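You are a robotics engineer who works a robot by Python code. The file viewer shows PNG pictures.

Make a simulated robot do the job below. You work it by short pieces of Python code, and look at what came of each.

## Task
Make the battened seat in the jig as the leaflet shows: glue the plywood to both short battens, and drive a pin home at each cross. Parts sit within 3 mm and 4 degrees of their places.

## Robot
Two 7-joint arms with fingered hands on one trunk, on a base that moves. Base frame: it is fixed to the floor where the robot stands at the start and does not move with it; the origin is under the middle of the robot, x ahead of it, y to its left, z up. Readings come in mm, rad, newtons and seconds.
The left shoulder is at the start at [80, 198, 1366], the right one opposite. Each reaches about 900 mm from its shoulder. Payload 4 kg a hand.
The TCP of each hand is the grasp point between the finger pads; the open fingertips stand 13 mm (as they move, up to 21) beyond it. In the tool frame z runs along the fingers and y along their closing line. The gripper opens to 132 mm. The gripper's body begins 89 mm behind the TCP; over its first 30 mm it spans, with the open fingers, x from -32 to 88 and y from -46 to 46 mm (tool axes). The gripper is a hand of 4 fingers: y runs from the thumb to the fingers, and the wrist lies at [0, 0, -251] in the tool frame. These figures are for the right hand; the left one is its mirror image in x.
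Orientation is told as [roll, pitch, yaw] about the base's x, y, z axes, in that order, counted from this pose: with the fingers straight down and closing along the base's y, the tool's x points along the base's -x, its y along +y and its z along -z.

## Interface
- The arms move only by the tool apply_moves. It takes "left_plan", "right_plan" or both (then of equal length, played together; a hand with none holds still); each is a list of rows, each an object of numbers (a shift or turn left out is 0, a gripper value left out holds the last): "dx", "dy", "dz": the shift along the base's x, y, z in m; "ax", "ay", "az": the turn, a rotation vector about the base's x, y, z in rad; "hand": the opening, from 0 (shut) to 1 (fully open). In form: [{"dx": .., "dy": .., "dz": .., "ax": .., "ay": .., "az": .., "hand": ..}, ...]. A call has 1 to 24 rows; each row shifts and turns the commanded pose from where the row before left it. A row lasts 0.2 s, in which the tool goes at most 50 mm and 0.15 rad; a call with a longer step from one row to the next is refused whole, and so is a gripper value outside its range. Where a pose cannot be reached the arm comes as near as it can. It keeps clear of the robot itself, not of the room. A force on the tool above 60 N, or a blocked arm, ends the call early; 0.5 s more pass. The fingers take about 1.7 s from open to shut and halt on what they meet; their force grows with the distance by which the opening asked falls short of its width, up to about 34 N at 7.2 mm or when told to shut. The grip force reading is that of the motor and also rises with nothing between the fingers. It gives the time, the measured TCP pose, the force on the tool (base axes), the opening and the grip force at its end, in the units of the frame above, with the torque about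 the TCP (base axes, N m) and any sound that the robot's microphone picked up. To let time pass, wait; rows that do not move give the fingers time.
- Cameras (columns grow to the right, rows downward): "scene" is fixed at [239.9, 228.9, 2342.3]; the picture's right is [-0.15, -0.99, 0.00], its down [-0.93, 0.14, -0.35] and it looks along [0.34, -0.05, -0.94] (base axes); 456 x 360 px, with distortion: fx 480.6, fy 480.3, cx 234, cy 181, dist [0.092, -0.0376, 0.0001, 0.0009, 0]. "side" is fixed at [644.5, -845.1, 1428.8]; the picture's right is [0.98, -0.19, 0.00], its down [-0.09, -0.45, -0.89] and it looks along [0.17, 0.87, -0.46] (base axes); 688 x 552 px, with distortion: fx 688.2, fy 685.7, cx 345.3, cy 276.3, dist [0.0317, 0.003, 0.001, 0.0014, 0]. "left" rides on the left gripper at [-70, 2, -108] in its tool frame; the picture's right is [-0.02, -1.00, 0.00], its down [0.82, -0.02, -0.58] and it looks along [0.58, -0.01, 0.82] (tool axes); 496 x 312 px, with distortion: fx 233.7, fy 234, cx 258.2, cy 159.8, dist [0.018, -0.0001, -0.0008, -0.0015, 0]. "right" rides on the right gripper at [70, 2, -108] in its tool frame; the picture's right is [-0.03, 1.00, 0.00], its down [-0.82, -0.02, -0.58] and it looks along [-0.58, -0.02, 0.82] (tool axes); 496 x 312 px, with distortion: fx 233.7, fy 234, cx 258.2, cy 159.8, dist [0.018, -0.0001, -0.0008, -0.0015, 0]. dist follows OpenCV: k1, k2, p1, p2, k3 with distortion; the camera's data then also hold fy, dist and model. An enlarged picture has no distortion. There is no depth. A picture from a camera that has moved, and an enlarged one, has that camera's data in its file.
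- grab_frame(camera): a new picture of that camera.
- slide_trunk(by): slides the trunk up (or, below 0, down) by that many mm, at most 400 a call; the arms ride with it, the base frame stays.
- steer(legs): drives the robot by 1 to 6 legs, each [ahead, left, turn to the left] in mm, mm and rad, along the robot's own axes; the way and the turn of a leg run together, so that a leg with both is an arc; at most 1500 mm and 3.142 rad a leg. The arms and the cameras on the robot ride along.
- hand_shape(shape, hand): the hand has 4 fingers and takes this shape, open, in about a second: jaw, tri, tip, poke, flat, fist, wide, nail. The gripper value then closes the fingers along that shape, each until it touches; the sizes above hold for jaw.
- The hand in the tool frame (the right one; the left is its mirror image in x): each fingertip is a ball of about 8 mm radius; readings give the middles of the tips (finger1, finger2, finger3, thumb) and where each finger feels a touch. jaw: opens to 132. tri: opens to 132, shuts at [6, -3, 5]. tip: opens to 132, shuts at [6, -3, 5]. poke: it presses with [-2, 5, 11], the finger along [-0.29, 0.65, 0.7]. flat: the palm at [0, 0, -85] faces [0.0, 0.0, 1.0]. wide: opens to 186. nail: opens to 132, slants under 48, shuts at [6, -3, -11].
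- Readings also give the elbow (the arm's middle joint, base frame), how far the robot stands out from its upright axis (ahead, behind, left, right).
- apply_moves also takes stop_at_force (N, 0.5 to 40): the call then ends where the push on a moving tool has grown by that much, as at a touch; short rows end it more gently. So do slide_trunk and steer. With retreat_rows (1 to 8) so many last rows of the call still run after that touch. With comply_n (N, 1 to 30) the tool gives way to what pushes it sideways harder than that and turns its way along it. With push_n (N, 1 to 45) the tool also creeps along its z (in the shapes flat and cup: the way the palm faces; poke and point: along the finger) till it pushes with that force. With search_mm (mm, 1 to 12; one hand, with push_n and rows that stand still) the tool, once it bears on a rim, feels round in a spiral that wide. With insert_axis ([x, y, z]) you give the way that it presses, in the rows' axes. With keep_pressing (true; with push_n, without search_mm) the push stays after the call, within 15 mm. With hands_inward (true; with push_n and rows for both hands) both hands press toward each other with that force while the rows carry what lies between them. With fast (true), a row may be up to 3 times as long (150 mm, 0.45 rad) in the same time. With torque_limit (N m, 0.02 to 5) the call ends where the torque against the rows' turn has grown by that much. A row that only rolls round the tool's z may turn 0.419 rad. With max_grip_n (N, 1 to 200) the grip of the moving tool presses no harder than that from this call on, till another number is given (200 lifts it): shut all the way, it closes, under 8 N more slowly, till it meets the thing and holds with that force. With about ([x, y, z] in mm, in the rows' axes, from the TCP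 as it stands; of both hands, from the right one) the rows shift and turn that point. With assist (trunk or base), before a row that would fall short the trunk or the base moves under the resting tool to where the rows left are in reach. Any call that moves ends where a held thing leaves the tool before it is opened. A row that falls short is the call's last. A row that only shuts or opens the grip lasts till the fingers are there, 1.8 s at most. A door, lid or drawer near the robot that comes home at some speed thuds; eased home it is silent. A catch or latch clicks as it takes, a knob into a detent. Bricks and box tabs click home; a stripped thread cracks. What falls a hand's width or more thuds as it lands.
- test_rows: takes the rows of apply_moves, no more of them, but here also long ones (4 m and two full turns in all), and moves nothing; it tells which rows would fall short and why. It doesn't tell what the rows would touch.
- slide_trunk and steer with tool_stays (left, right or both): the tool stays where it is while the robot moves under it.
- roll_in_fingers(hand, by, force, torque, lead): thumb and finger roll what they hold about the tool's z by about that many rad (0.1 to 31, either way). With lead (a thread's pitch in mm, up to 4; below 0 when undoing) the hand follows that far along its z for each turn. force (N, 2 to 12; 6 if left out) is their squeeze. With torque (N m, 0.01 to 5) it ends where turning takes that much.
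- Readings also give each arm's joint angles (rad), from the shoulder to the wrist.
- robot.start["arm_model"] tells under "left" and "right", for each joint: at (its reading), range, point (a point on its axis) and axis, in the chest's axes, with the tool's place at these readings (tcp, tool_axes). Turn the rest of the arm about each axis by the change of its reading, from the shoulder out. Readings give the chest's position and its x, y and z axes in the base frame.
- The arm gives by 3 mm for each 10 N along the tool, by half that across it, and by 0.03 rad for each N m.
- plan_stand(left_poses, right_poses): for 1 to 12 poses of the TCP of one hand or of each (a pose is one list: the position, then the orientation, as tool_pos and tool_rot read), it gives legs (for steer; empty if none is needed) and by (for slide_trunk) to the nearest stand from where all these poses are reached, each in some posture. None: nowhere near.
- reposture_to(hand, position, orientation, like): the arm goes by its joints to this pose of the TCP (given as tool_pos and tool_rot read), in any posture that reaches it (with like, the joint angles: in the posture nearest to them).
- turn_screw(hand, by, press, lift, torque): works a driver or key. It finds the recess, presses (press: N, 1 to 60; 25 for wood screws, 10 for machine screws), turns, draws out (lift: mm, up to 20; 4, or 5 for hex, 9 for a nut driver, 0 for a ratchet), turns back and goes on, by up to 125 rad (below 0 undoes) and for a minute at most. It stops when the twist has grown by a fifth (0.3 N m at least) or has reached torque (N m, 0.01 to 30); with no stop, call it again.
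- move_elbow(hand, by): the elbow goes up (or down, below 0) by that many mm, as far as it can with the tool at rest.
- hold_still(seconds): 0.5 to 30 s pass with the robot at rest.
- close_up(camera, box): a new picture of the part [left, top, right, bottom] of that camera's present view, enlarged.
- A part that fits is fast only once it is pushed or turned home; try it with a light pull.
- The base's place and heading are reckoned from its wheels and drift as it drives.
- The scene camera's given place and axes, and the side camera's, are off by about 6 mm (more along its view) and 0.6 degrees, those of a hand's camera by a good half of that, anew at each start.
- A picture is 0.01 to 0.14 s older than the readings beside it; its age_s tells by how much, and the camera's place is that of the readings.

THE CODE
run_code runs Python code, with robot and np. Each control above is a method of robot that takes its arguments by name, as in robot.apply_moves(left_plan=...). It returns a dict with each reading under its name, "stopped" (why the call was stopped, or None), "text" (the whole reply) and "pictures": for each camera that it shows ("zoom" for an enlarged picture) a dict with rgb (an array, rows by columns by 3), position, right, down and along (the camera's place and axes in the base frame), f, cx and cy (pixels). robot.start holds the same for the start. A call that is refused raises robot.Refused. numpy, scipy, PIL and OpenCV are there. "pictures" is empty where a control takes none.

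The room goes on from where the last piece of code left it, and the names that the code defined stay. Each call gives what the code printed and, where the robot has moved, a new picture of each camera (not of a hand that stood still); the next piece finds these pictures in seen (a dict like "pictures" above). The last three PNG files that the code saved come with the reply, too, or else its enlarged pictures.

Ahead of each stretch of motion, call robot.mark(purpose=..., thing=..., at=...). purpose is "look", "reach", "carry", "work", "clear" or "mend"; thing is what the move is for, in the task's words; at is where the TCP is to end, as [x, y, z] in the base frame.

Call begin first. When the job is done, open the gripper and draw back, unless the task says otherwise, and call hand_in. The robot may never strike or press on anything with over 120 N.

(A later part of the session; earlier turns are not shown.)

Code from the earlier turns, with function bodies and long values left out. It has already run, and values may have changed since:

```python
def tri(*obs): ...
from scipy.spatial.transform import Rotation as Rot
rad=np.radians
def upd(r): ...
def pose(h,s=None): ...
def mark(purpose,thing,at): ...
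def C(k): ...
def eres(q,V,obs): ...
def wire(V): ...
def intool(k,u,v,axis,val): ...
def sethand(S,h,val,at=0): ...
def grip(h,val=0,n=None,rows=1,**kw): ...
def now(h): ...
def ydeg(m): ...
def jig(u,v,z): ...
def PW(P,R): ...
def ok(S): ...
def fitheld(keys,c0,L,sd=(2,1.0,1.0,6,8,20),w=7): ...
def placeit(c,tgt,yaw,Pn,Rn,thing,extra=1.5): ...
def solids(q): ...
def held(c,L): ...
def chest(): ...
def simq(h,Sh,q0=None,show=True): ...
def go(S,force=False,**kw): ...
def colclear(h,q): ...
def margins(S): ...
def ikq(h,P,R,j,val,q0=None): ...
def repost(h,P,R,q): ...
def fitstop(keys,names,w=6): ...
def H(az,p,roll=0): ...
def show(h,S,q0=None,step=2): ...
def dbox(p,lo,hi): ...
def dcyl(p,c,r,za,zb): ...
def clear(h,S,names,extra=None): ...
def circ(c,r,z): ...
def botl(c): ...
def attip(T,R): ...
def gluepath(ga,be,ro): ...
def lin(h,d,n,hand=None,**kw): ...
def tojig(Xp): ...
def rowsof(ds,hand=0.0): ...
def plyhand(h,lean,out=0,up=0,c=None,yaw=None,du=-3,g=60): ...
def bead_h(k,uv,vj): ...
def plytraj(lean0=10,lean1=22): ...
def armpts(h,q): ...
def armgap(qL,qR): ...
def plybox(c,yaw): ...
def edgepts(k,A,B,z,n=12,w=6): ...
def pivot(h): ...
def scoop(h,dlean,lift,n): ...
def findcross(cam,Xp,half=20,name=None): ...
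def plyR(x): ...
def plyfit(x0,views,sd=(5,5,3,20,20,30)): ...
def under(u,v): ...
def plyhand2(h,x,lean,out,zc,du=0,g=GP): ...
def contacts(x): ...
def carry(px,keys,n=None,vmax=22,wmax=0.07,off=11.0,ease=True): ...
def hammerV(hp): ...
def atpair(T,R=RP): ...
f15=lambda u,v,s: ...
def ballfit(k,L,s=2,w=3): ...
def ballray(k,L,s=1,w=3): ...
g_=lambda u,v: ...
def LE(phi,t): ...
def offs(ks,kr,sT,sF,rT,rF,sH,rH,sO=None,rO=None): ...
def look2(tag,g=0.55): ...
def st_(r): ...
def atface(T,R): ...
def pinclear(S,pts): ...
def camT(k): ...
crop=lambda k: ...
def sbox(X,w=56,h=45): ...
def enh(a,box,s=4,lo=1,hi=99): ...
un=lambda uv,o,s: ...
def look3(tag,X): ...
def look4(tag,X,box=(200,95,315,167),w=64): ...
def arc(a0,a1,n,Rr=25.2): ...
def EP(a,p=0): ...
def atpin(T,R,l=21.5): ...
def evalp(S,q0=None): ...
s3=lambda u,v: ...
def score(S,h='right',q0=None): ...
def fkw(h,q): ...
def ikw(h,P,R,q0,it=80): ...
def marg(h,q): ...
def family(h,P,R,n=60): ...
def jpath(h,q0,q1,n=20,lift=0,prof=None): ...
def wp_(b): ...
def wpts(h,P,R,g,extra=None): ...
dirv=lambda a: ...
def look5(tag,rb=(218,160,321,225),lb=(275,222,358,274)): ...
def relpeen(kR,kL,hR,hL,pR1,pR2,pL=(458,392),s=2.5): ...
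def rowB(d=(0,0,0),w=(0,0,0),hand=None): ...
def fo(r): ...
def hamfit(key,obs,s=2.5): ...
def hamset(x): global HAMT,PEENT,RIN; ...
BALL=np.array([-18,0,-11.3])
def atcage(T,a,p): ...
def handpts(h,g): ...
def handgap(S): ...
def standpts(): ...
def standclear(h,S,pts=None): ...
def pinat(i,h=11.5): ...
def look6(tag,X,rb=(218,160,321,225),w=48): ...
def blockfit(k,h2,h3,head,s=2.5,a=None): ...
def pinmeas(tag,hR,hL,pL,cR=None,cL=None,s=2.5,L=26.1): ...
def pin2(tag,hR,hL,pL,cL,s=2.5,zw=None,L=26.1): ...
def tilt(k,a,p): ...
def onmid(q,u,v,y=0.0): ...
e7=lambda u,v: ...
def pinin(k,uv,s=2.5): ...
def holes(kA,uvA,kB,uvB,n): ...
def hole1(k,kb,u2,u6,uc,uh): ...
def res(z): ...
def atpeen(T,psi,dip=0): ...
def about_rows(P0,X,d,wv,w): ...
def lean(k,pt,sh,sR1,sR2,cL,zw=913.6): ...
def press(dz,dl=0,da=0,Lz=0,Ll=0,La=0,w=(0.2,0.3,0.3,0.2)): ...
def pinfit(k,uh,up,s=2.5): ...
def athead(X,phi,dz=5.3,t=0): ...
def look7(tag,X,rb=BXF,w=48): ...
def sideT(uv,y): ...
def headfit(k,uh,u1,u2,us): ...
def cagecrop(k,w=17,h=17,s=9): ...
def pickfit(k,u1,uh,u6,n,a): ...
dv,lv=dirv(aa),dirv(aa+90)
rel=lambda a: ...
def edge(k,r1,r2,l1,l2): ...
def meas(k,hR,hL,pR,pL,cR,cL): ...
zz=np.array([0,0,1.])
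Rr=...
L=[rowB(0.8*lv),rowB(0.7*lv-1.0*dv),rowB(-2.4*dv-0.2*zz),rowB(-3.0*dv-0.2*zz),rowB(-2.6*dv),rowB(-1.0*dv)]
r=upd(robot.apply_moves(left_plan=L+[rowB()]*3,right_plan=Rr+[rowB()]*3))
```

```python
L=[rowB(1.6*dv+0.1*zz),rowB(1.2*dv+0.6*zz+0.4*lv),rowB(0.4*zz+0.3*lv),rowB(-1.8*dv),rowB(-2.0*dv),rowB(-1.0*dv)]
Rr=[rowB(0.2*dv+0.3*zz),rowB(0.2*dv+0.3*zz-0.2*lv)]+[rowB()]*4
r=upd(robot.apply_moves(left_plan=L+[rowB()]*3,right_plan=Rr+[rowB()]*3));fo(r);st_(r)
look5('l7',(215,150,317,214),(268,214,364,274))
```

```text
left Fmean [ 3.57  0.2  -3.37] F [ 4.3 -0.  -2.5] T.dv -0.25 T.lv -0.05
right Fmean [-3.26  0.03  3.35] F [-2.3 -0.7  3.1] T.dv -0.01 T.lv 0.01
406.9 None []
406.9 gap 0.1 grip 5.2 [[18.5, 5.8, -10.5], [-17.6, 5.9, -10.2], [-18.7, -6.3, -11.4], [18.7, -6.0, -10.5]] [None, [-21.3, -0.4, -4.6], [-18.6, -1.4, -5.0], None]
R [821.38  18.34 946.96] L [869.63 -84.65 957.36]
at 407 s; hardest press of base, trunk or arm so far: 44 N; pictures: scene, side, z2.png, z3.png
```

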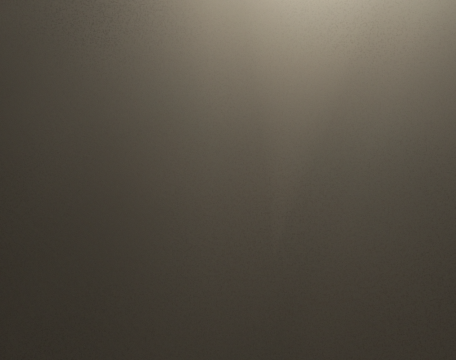

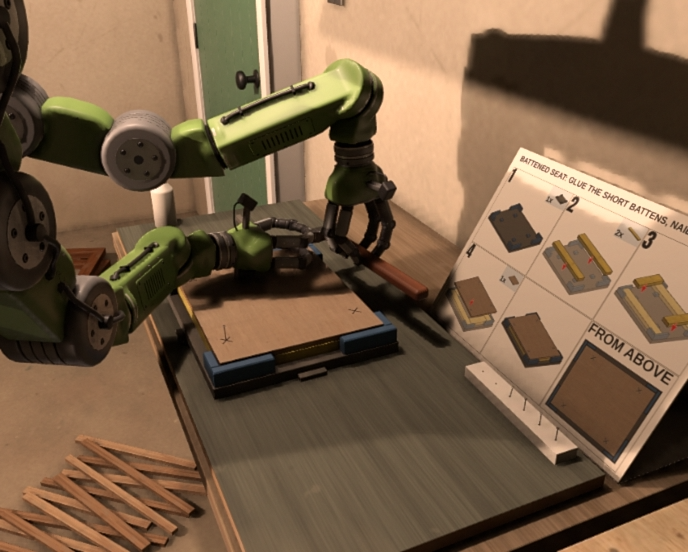

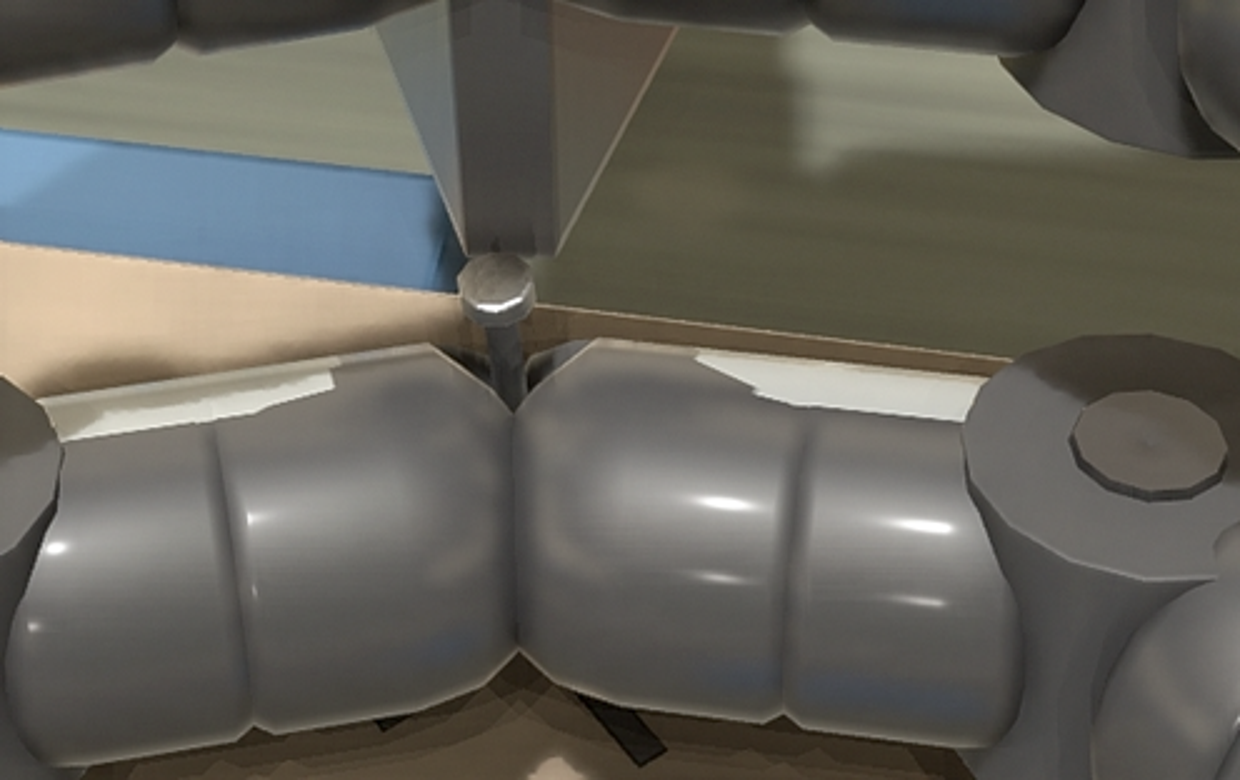

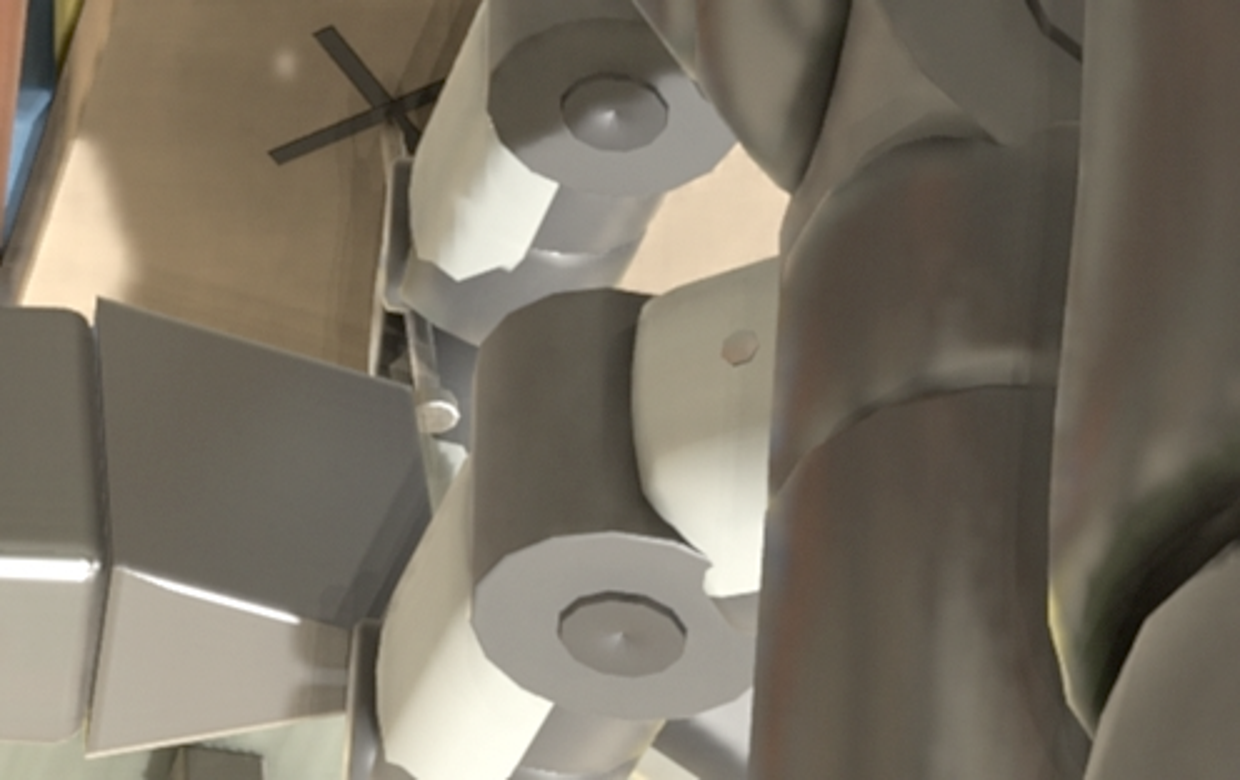

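```python
L=[rowB(2.0*dv),rowB(2.6*dv),rowB(1.6*dv),rowB(0.6*dv)]
r=upd(robot.apply_moves(left_plan=L+[rowB()]*2));fo(r);st_(r)
look5('l8',(215,150,317,214),(268,214,364,274))
```

```text
left Fmean [ 0.33  0.03 -2.94] F [-0.2 -0.5 -3.4] T.dv -0.26 T.lv -0.02
right Fmean [0.04 0.19 2.59] F [-0.8  0.4  1.9] T.dv 0.02 T.lv 0.06
408.2 None []
408.2 gap 0.1 grip 5.2 [[18.5, 5.8, -10.5], [-17.7, 4.4, -11.3], [-18.7, -6.3, -11.4], [18.7, -6.0, -10.5]] None
R [822.31  17.77 946.19] L [874.08 -84.35 957.04]
at 408 s; hardest press of base, trunk or arm so far: 44 N; pictures: scene, left, side, z2.png, z3.png
```

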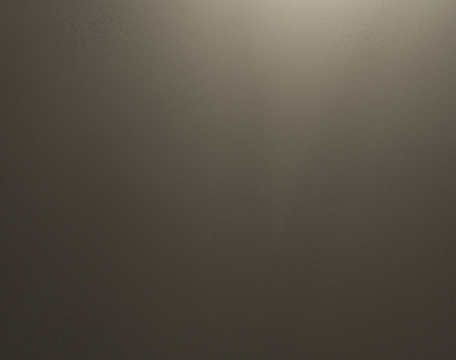

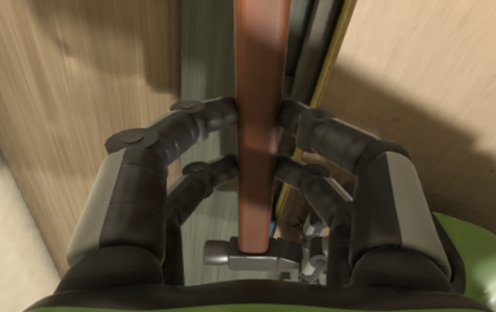

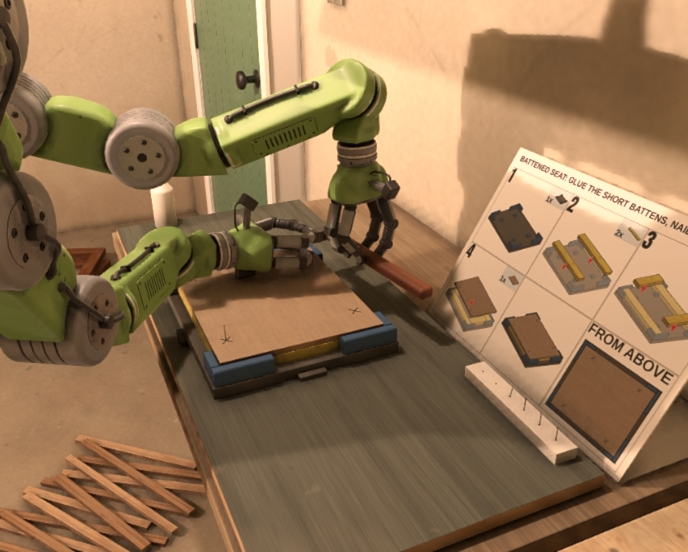

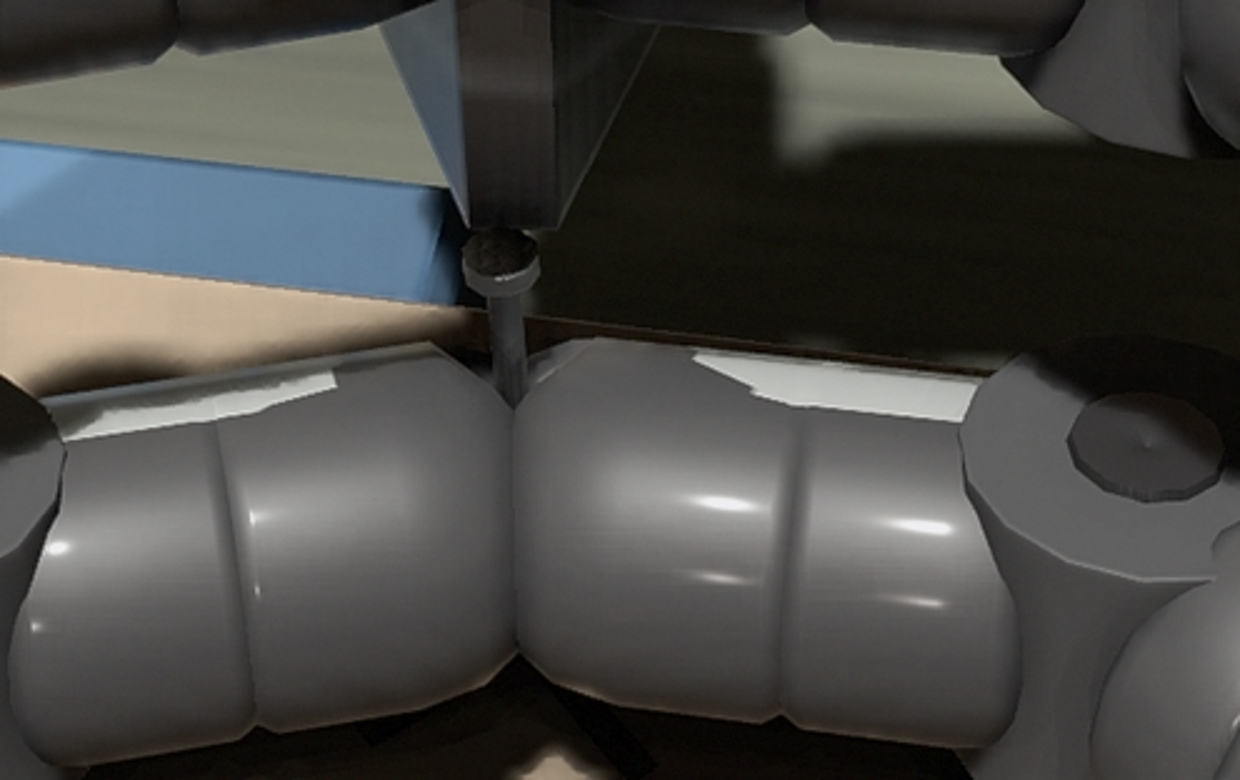

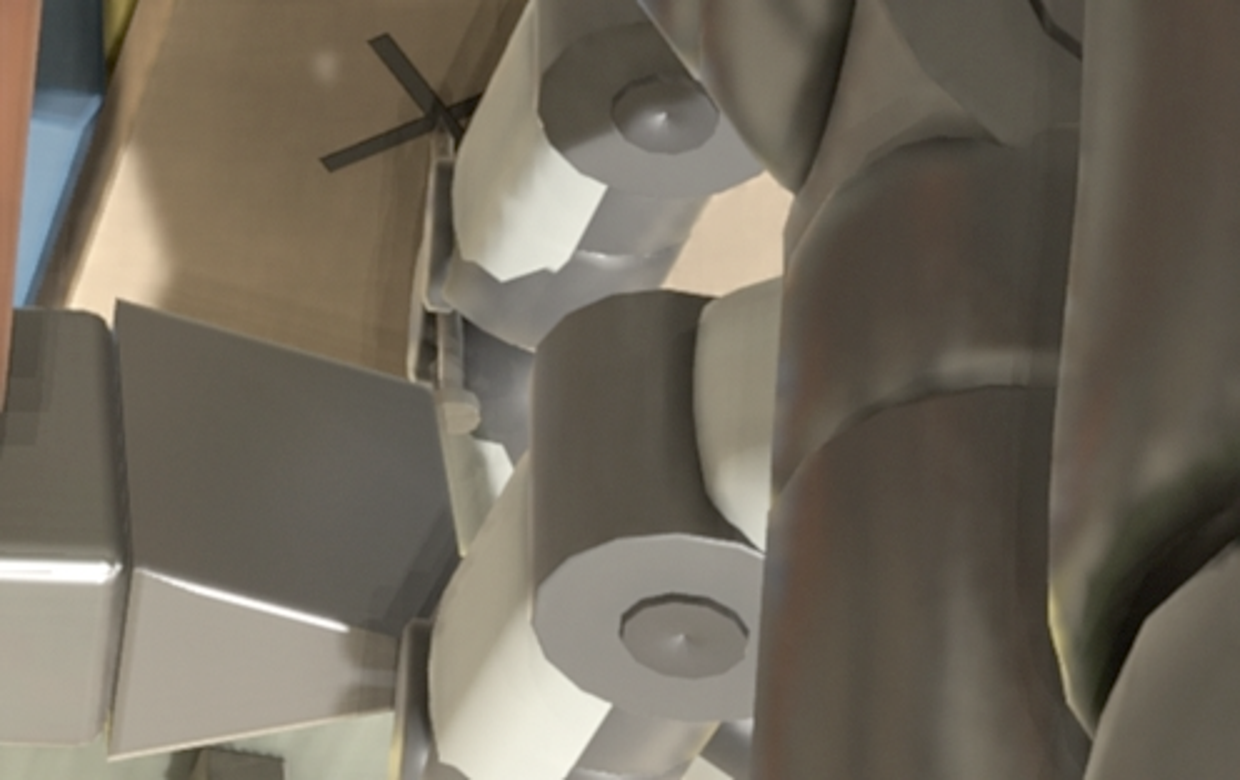

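```python
L=[rowB(1.2*dv),rowB(0.8*dv+0.4*zz+0.3*lv),rowB(0.4*zz+0.2*lv),rowB(),rowB(-1.8*dv),rowB(-2.4*dv),rowB(-2.0*dv),rowB(-1.0*dv)]
r=upd(robot.apply_moves(left_plan=L+[rowB()]*3));fo(r);st_(r)
look5('l9',(215,150,317,214),(268,214,364,274))
```

```text
left Fmean [ 2.21 -0.09 -4.05] F [ 2.   0.3 -3.6] T.dv -0.31 T.lv -0.06
right Fmean [-2.88 -0.1   3.1 ] F [-2.5  0.2  2.8] T.dv -0.02 T.lv 0.01
410.5 None []
410.5 gap 0.1 grip 4.8 [[18.1, 5.1, -11.6], [-17.7, 4.4, -11.3], [-18.7, -6.3, -11.4], [18.7, -6.0, -10.5]] [None, [-18.7, -0.4, -3.9], [-19.3, -0.4, -5.1], None]
R [821.2   17.47 945.8 ] L [870.03 -83.54 958.46]
at 411 s; hardest press of base, trunk or arm so far: 44 N; pictures: scene, left, side, z2.png, z3.png
```

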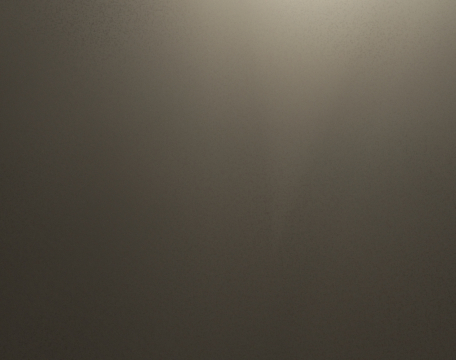

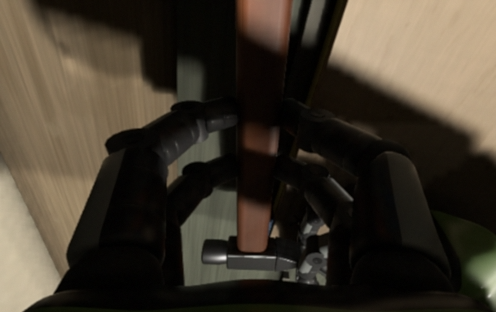

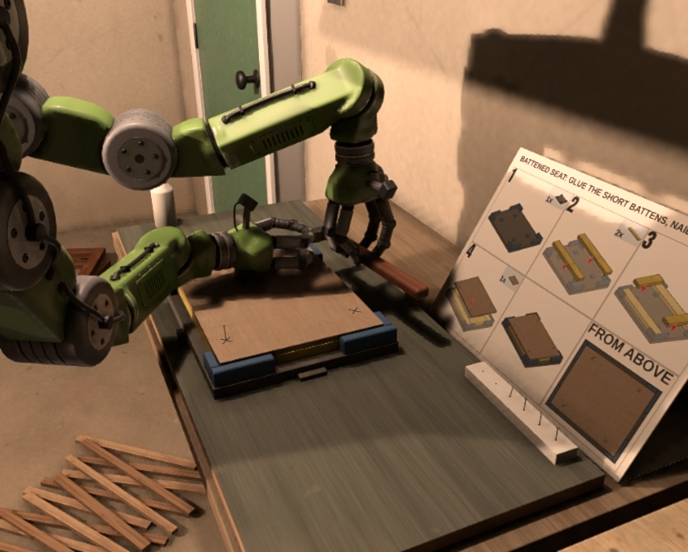

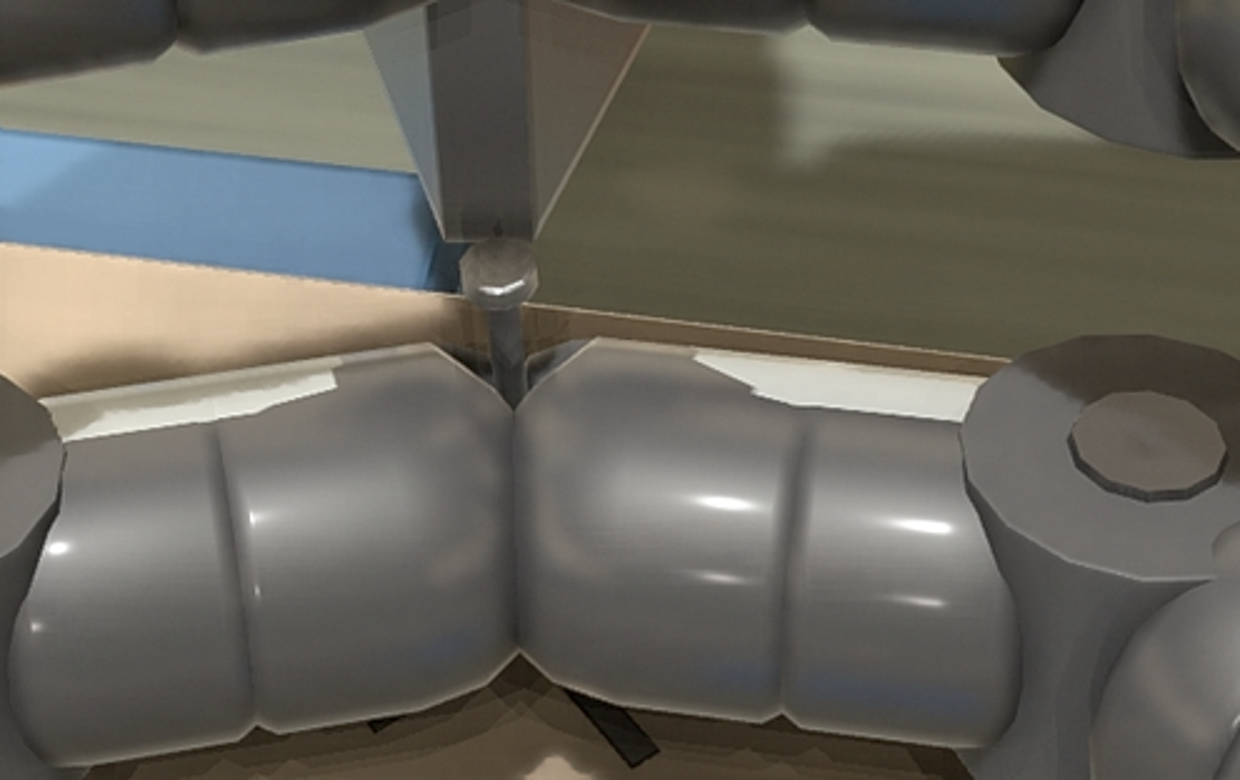

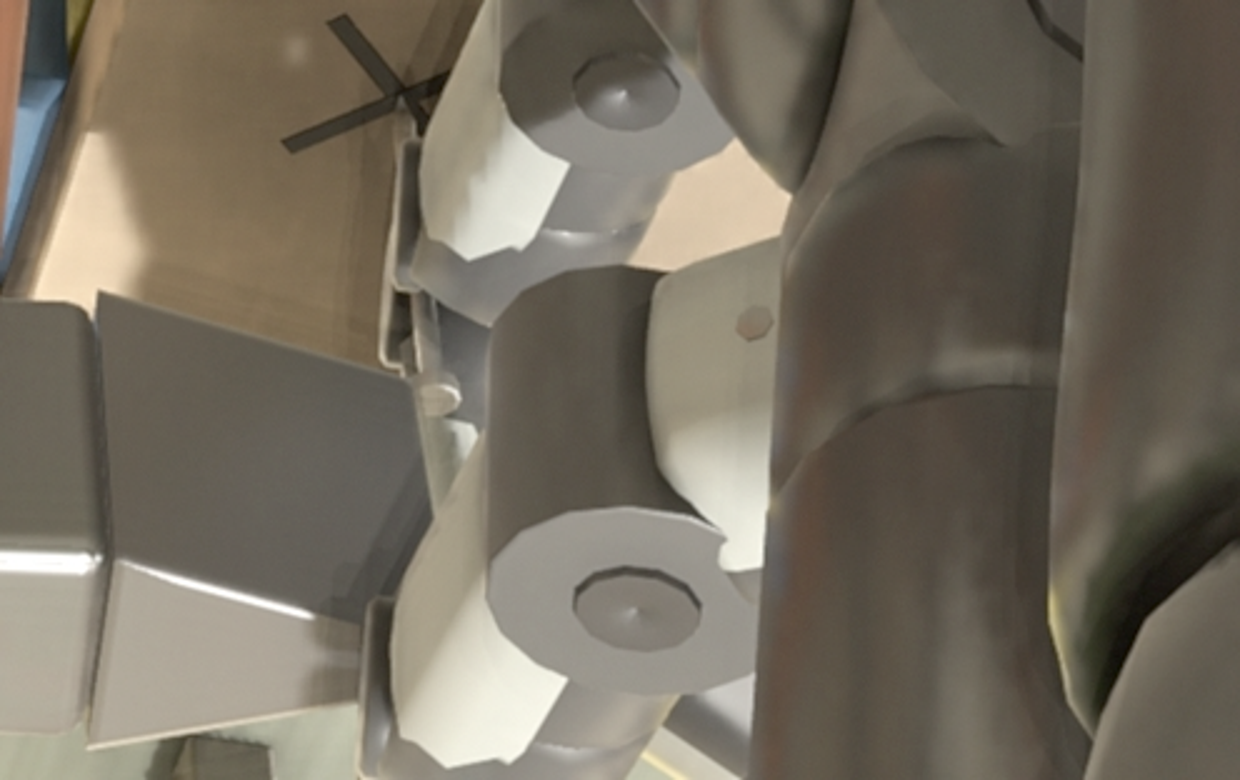

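```python
x=hamfit('Ll9',{'eb':(412,378),'bb':(99,291),'bt':(115,560),'bf':(88,750)})
PLn,RLn=C('Ll9')['toolf'];pe=PLn+RLn@PEENT
w=[0.12,0.2,0.24,0.24,0.14,0.06]
L=[rowB(2.2*dv-0.4*zz)]+about_rows(PLn+2.2*dv,pe+2.2*dv,3.5*dv-0.8*lv,lv*rad(15),w)
Rr=[rowB(0.5*zz),rowB(0.6*zz)]+[rowB()]*5
t=robot.test_rows(left_plan=L)['text'];print(t[:200])
Rend=Rot.from_rotvec(lv*rad(15)).as_matrix()@RLn;Pend=pe+5.7*dv-Rend@PEENT
print(clear('left',[(Pend,Rend,19/132),(Pend-(0,0,8),Rend,19/132)],['top','leaflet','fences','bench'],HAMT))
if t.startswith('every'):
    mark('mend','pin sits too high in the fingers: push it down with the peen',Pend)
    r=upd(robot.apply_moves(left_plan=L+[rowB()]*2,right_plan=Rr+[rowB()]*2));fo(r);st_(r)
    look5('m0',(215,150,317,214),(268,214,364,274))
```

```text
in-grip rot deg [-1.4  2.9  1.7] t [-0.3  0.4  0.1] res 0.64
world tilt vs hanging ref (about dv, lv, z) deg [  0.5  -1.  -20.1]
every row is in reach
left fingertips at the last pose, as now bent (base frame): [[893.0, 120.0, 940.0], [880.0, 153.0, 939.0], [850.0, 141.0, 946.0], [864.0, 108.0, 946.0]]
{'top': array([20, 13]), 'leaflet': array([69, 65]), 'fences': array([20, 13]), 'bench': array([53, 45])}
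left Fmean [ 0.18  0.35 -2.56] F [ 0.   0.2 -3. ] T.dv -0.20 T.lv -0.02
right Fmean [-0.17 -0.28 -0.09] F [0.3 0.5 0.2] T.dv 0.03 T.lv 0.03
412.4 None []
412.4 gap 0.1 grip 4.7 [[18.1, 5.1, -11.6], [-17.7, 4.4, -11.3], [-18.7, -6.3, -11.4], [18.7, -6.0, -10.5]] None
R [822.71  17.52 947.13] L [879.3  -82.81 946.19]
at 412 s; hardest press of base, trunk or arm so far: 44 N; pictures: scene, left, side, z2.png, z3.png
```

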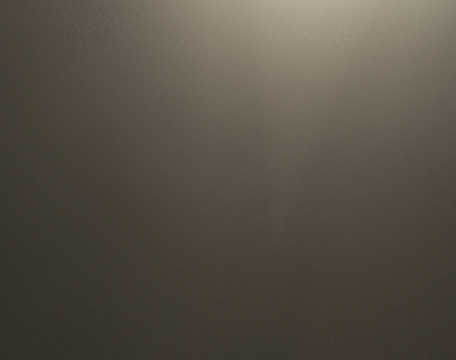

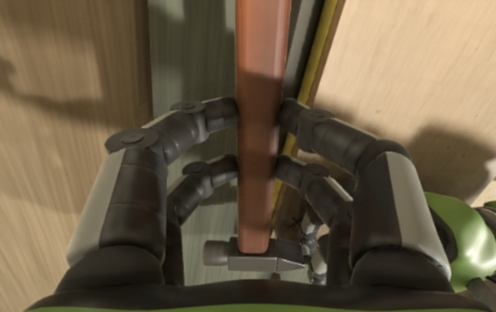

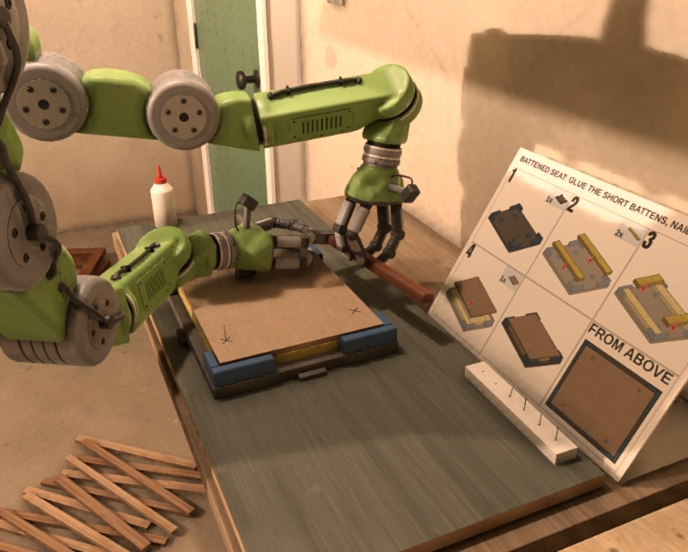

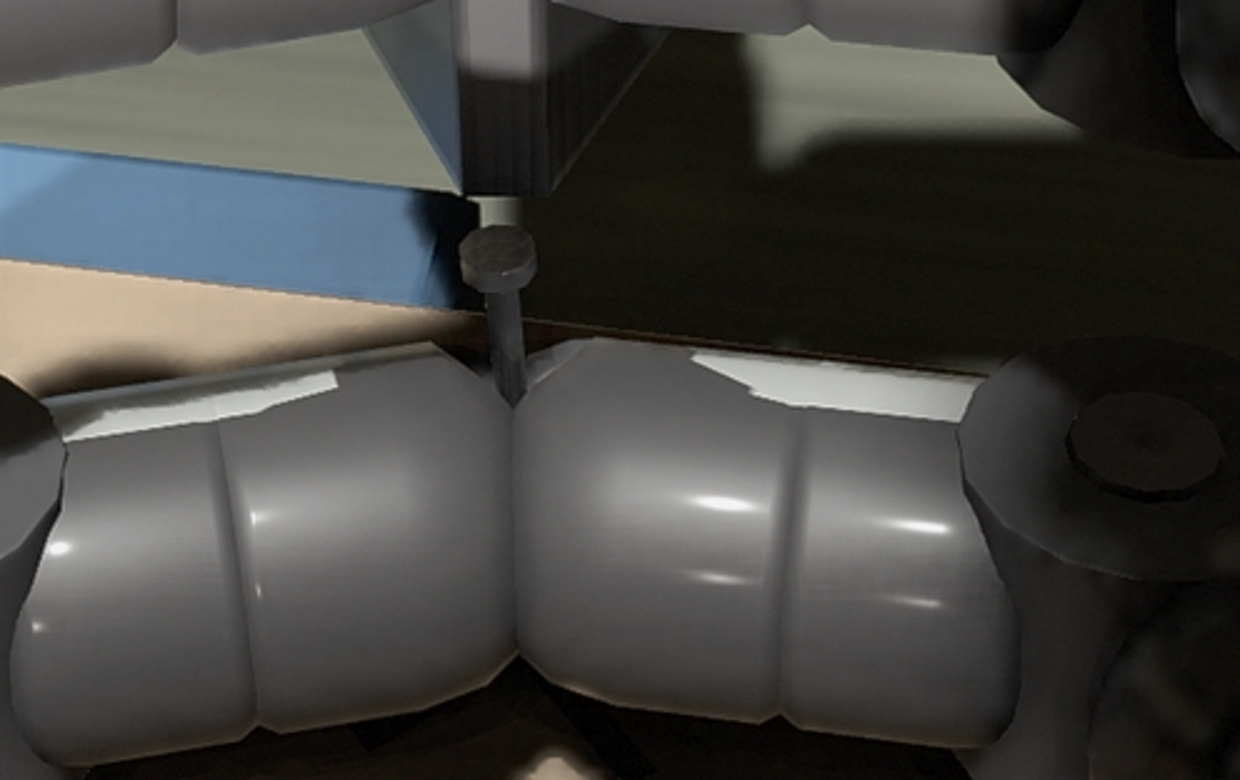

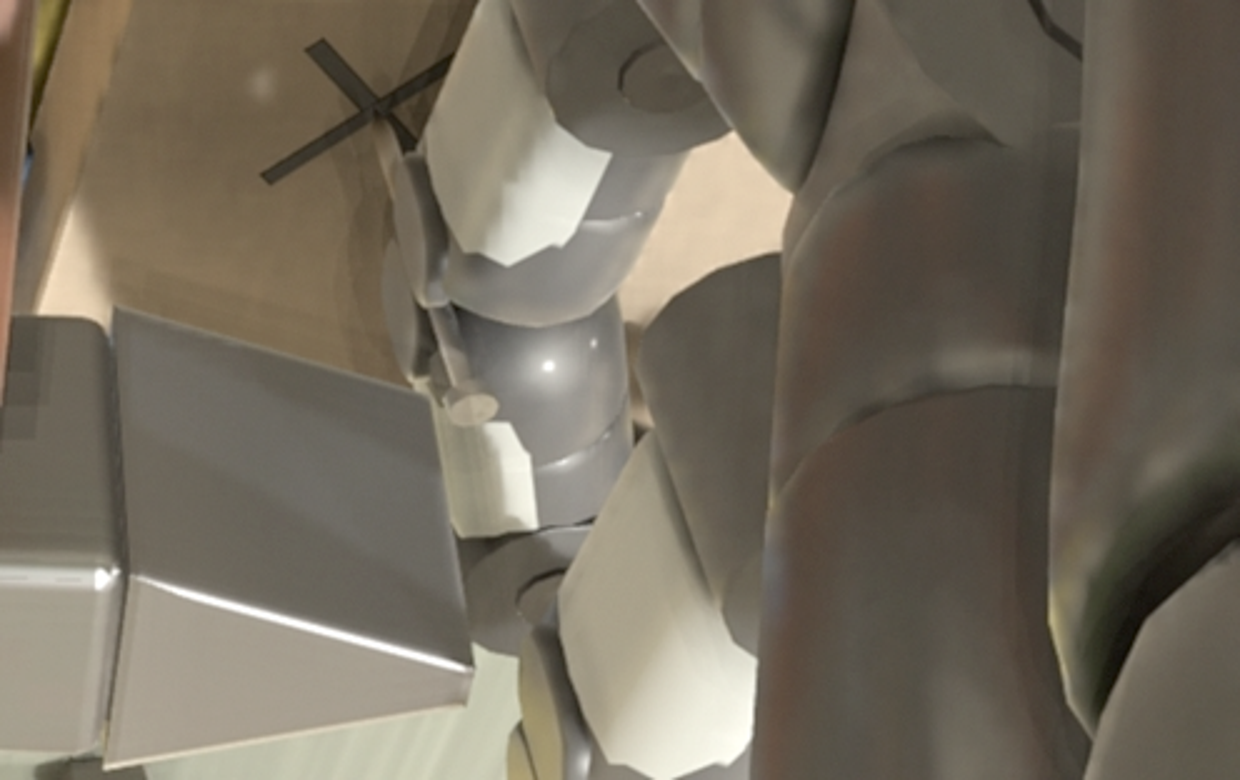

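```python
pin2('m0',(497,250),(473,409),(381,124),(373,110))
relpeen('Rm0','Lm0',(497,250),(473,409),(551,194),(463,195),pL=(430,393))
lean('m0',(381,124),(463,380),(512,392),(503,295),(373,110));edge('m0',(507,194),(503,10),(430,393),(472,670))
```

```text
head [817.81  17.53 940.14] [1.1, 1.1] from balls: along 8.85 left 0.80 up 9.28
point (no side lean) rel head along -2.74 up -25.05 | (by length) along -3.16 left 1.00
wood z 914.04 h0 16.82 | point rel cross along -0.81 left 1.69 | head rel point along 3.26 left -1.25 cross [815.5  16.7 914. ]
head [817.3   16.72 939.5 ] [1.1, 1.1] peen along 3.56 left -0.47 up 0.05 [1.2, 1.2]
m0 lean along 5.7 left 2.2 deg | along if no side lean 6.4 point-cross [-0.8   1.68]
m0 edge top leans along 14.3 left -0.7 deg
at 412 s; hardest press of base, trunk or arm so far: 44 N; pictures: none, as the robot has not moved
```

```python
L=[rowB(1.2*zz),rowB(0.7*zz-0.8*dv+0.3*lv),rowB(-1.7*dv+0.2*lv),rowB(-1.2*dv),rowB(-1.5*zz),rowB(-2.5*zz),rowB(-2.2*zz),rowB(-1.0*zz)]
r=upd(robot.apply_moves(left_plan=L+[rowB()]*3));fo(r);st_(r)
look5('m1',(215,150,317,214),(268,214,364,274))
```

```text
left Fmean [ 0.6   0.3  -0.45] F [0.6 0.2 0.2] T.dv 0.12 T.lv 0.10
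right Fmean [ 0.21  0.24 -0.29] F [ 0.2  1.8 -0.1] T.dv -0.01 T.lv 0.00
414.7 None []
414.7 gap 0.1 grip 5.1 [[18.1, 5.1, -11.6], [-17.7, 4.4, -11.3], [-18.7, -6.3, -11.4], [18.7, -6.0, -10.5]] None
R [822.89  17.64 947.31] L [875.75 -82.76 942.42]
at 415 s; hardest press of base, trunk or arm so far: 44 N; pictures: scene, left, side, z2.png, z3.png
```

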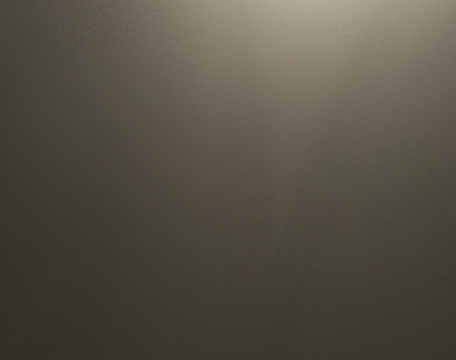

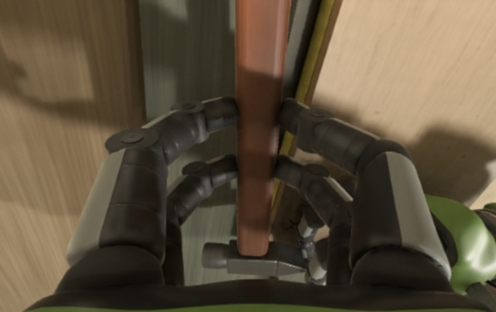

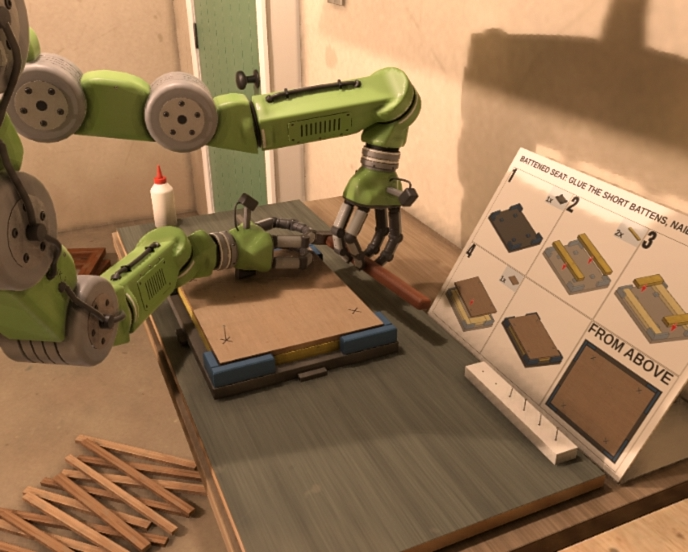

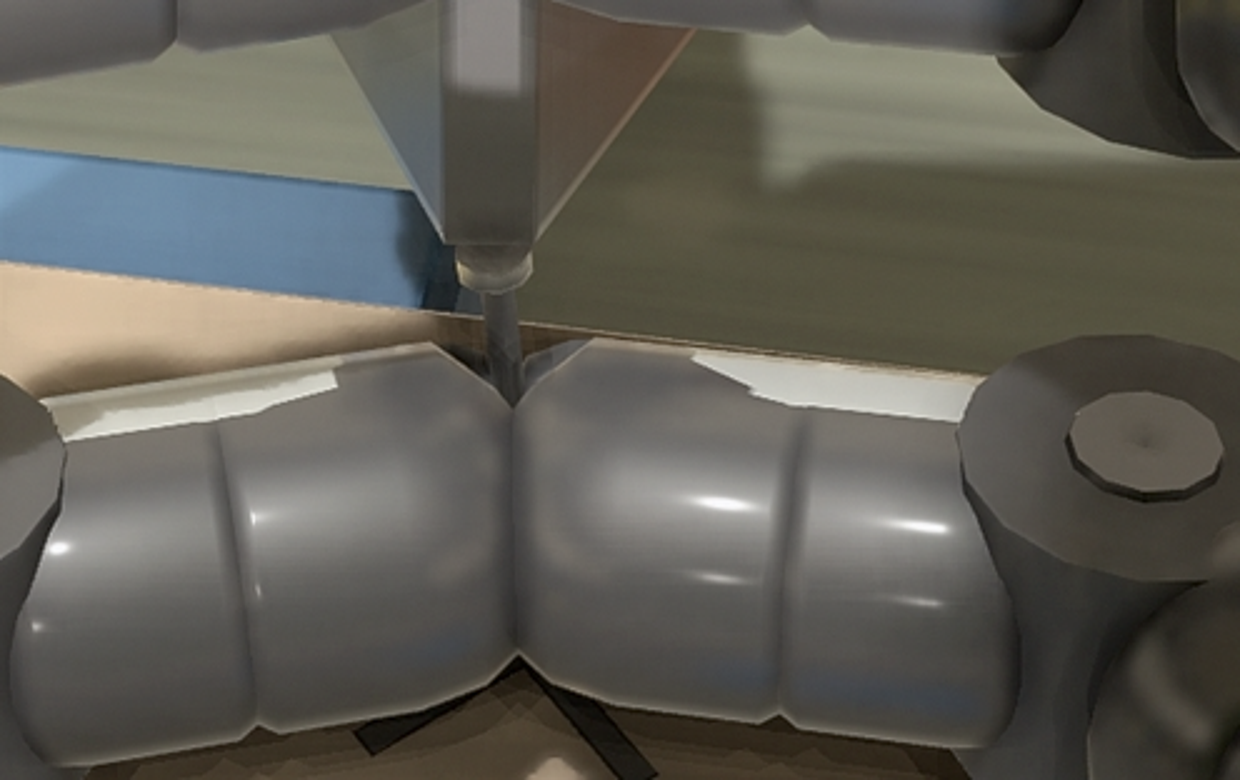

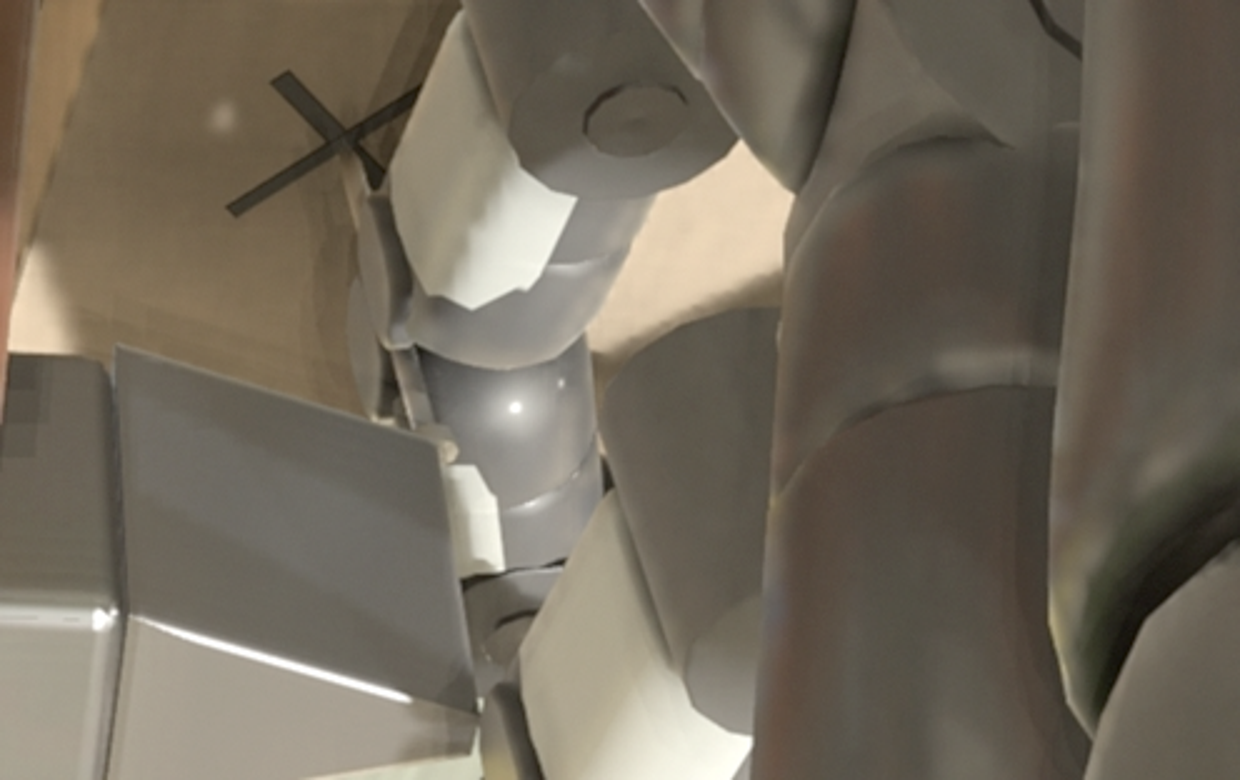

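```python
L=[rowB(-1.8*zz),rowB(-1.7*zz),rowB(-0.5*zz),rowB(),rowB(),rowB()]
Rr=[rowB(),rowB(0.5*zz),rowB(1.1*zz+0.1*dv),rowB(1.1*zz+0.1*dv),rowB(0.8*zz+0.1*dv),rowB(0.4*zz)]
r=upd(robot.apply_moves(left_plan=L+[rowB()]*3,right_plan=Rr+[rowB()]*3));fo(r);st_(r)
look5('m2',(215,150,317,214),(268,214,364,274))
```

```text
left Fmean [ 0.82 -0.04  2.38] F [ 1.4 -0.6  1.9] T.dv 0.34 T.lv 0.15
right Fmean [-0.77  0.33 -4.89] F [ 0.1  0.4 -5. ] T.dv 0.03 T.lv 0.02
416.6 None []
416.6 gap 0.1 grip 5.1 [[18.1, 5.1, -11.6], [-17.7, 4.4, -11.3], [-18.7, -6.3, -11.4], [18.7, -6.0, -10.5]] None
R [822.48  17.15 948.95] L [874.22 -83.18 938.96]
at 417 s; hardest press of base, trunk or arm so far: 44 N; pictures: scene, left, side, z2.png, z3.png
```

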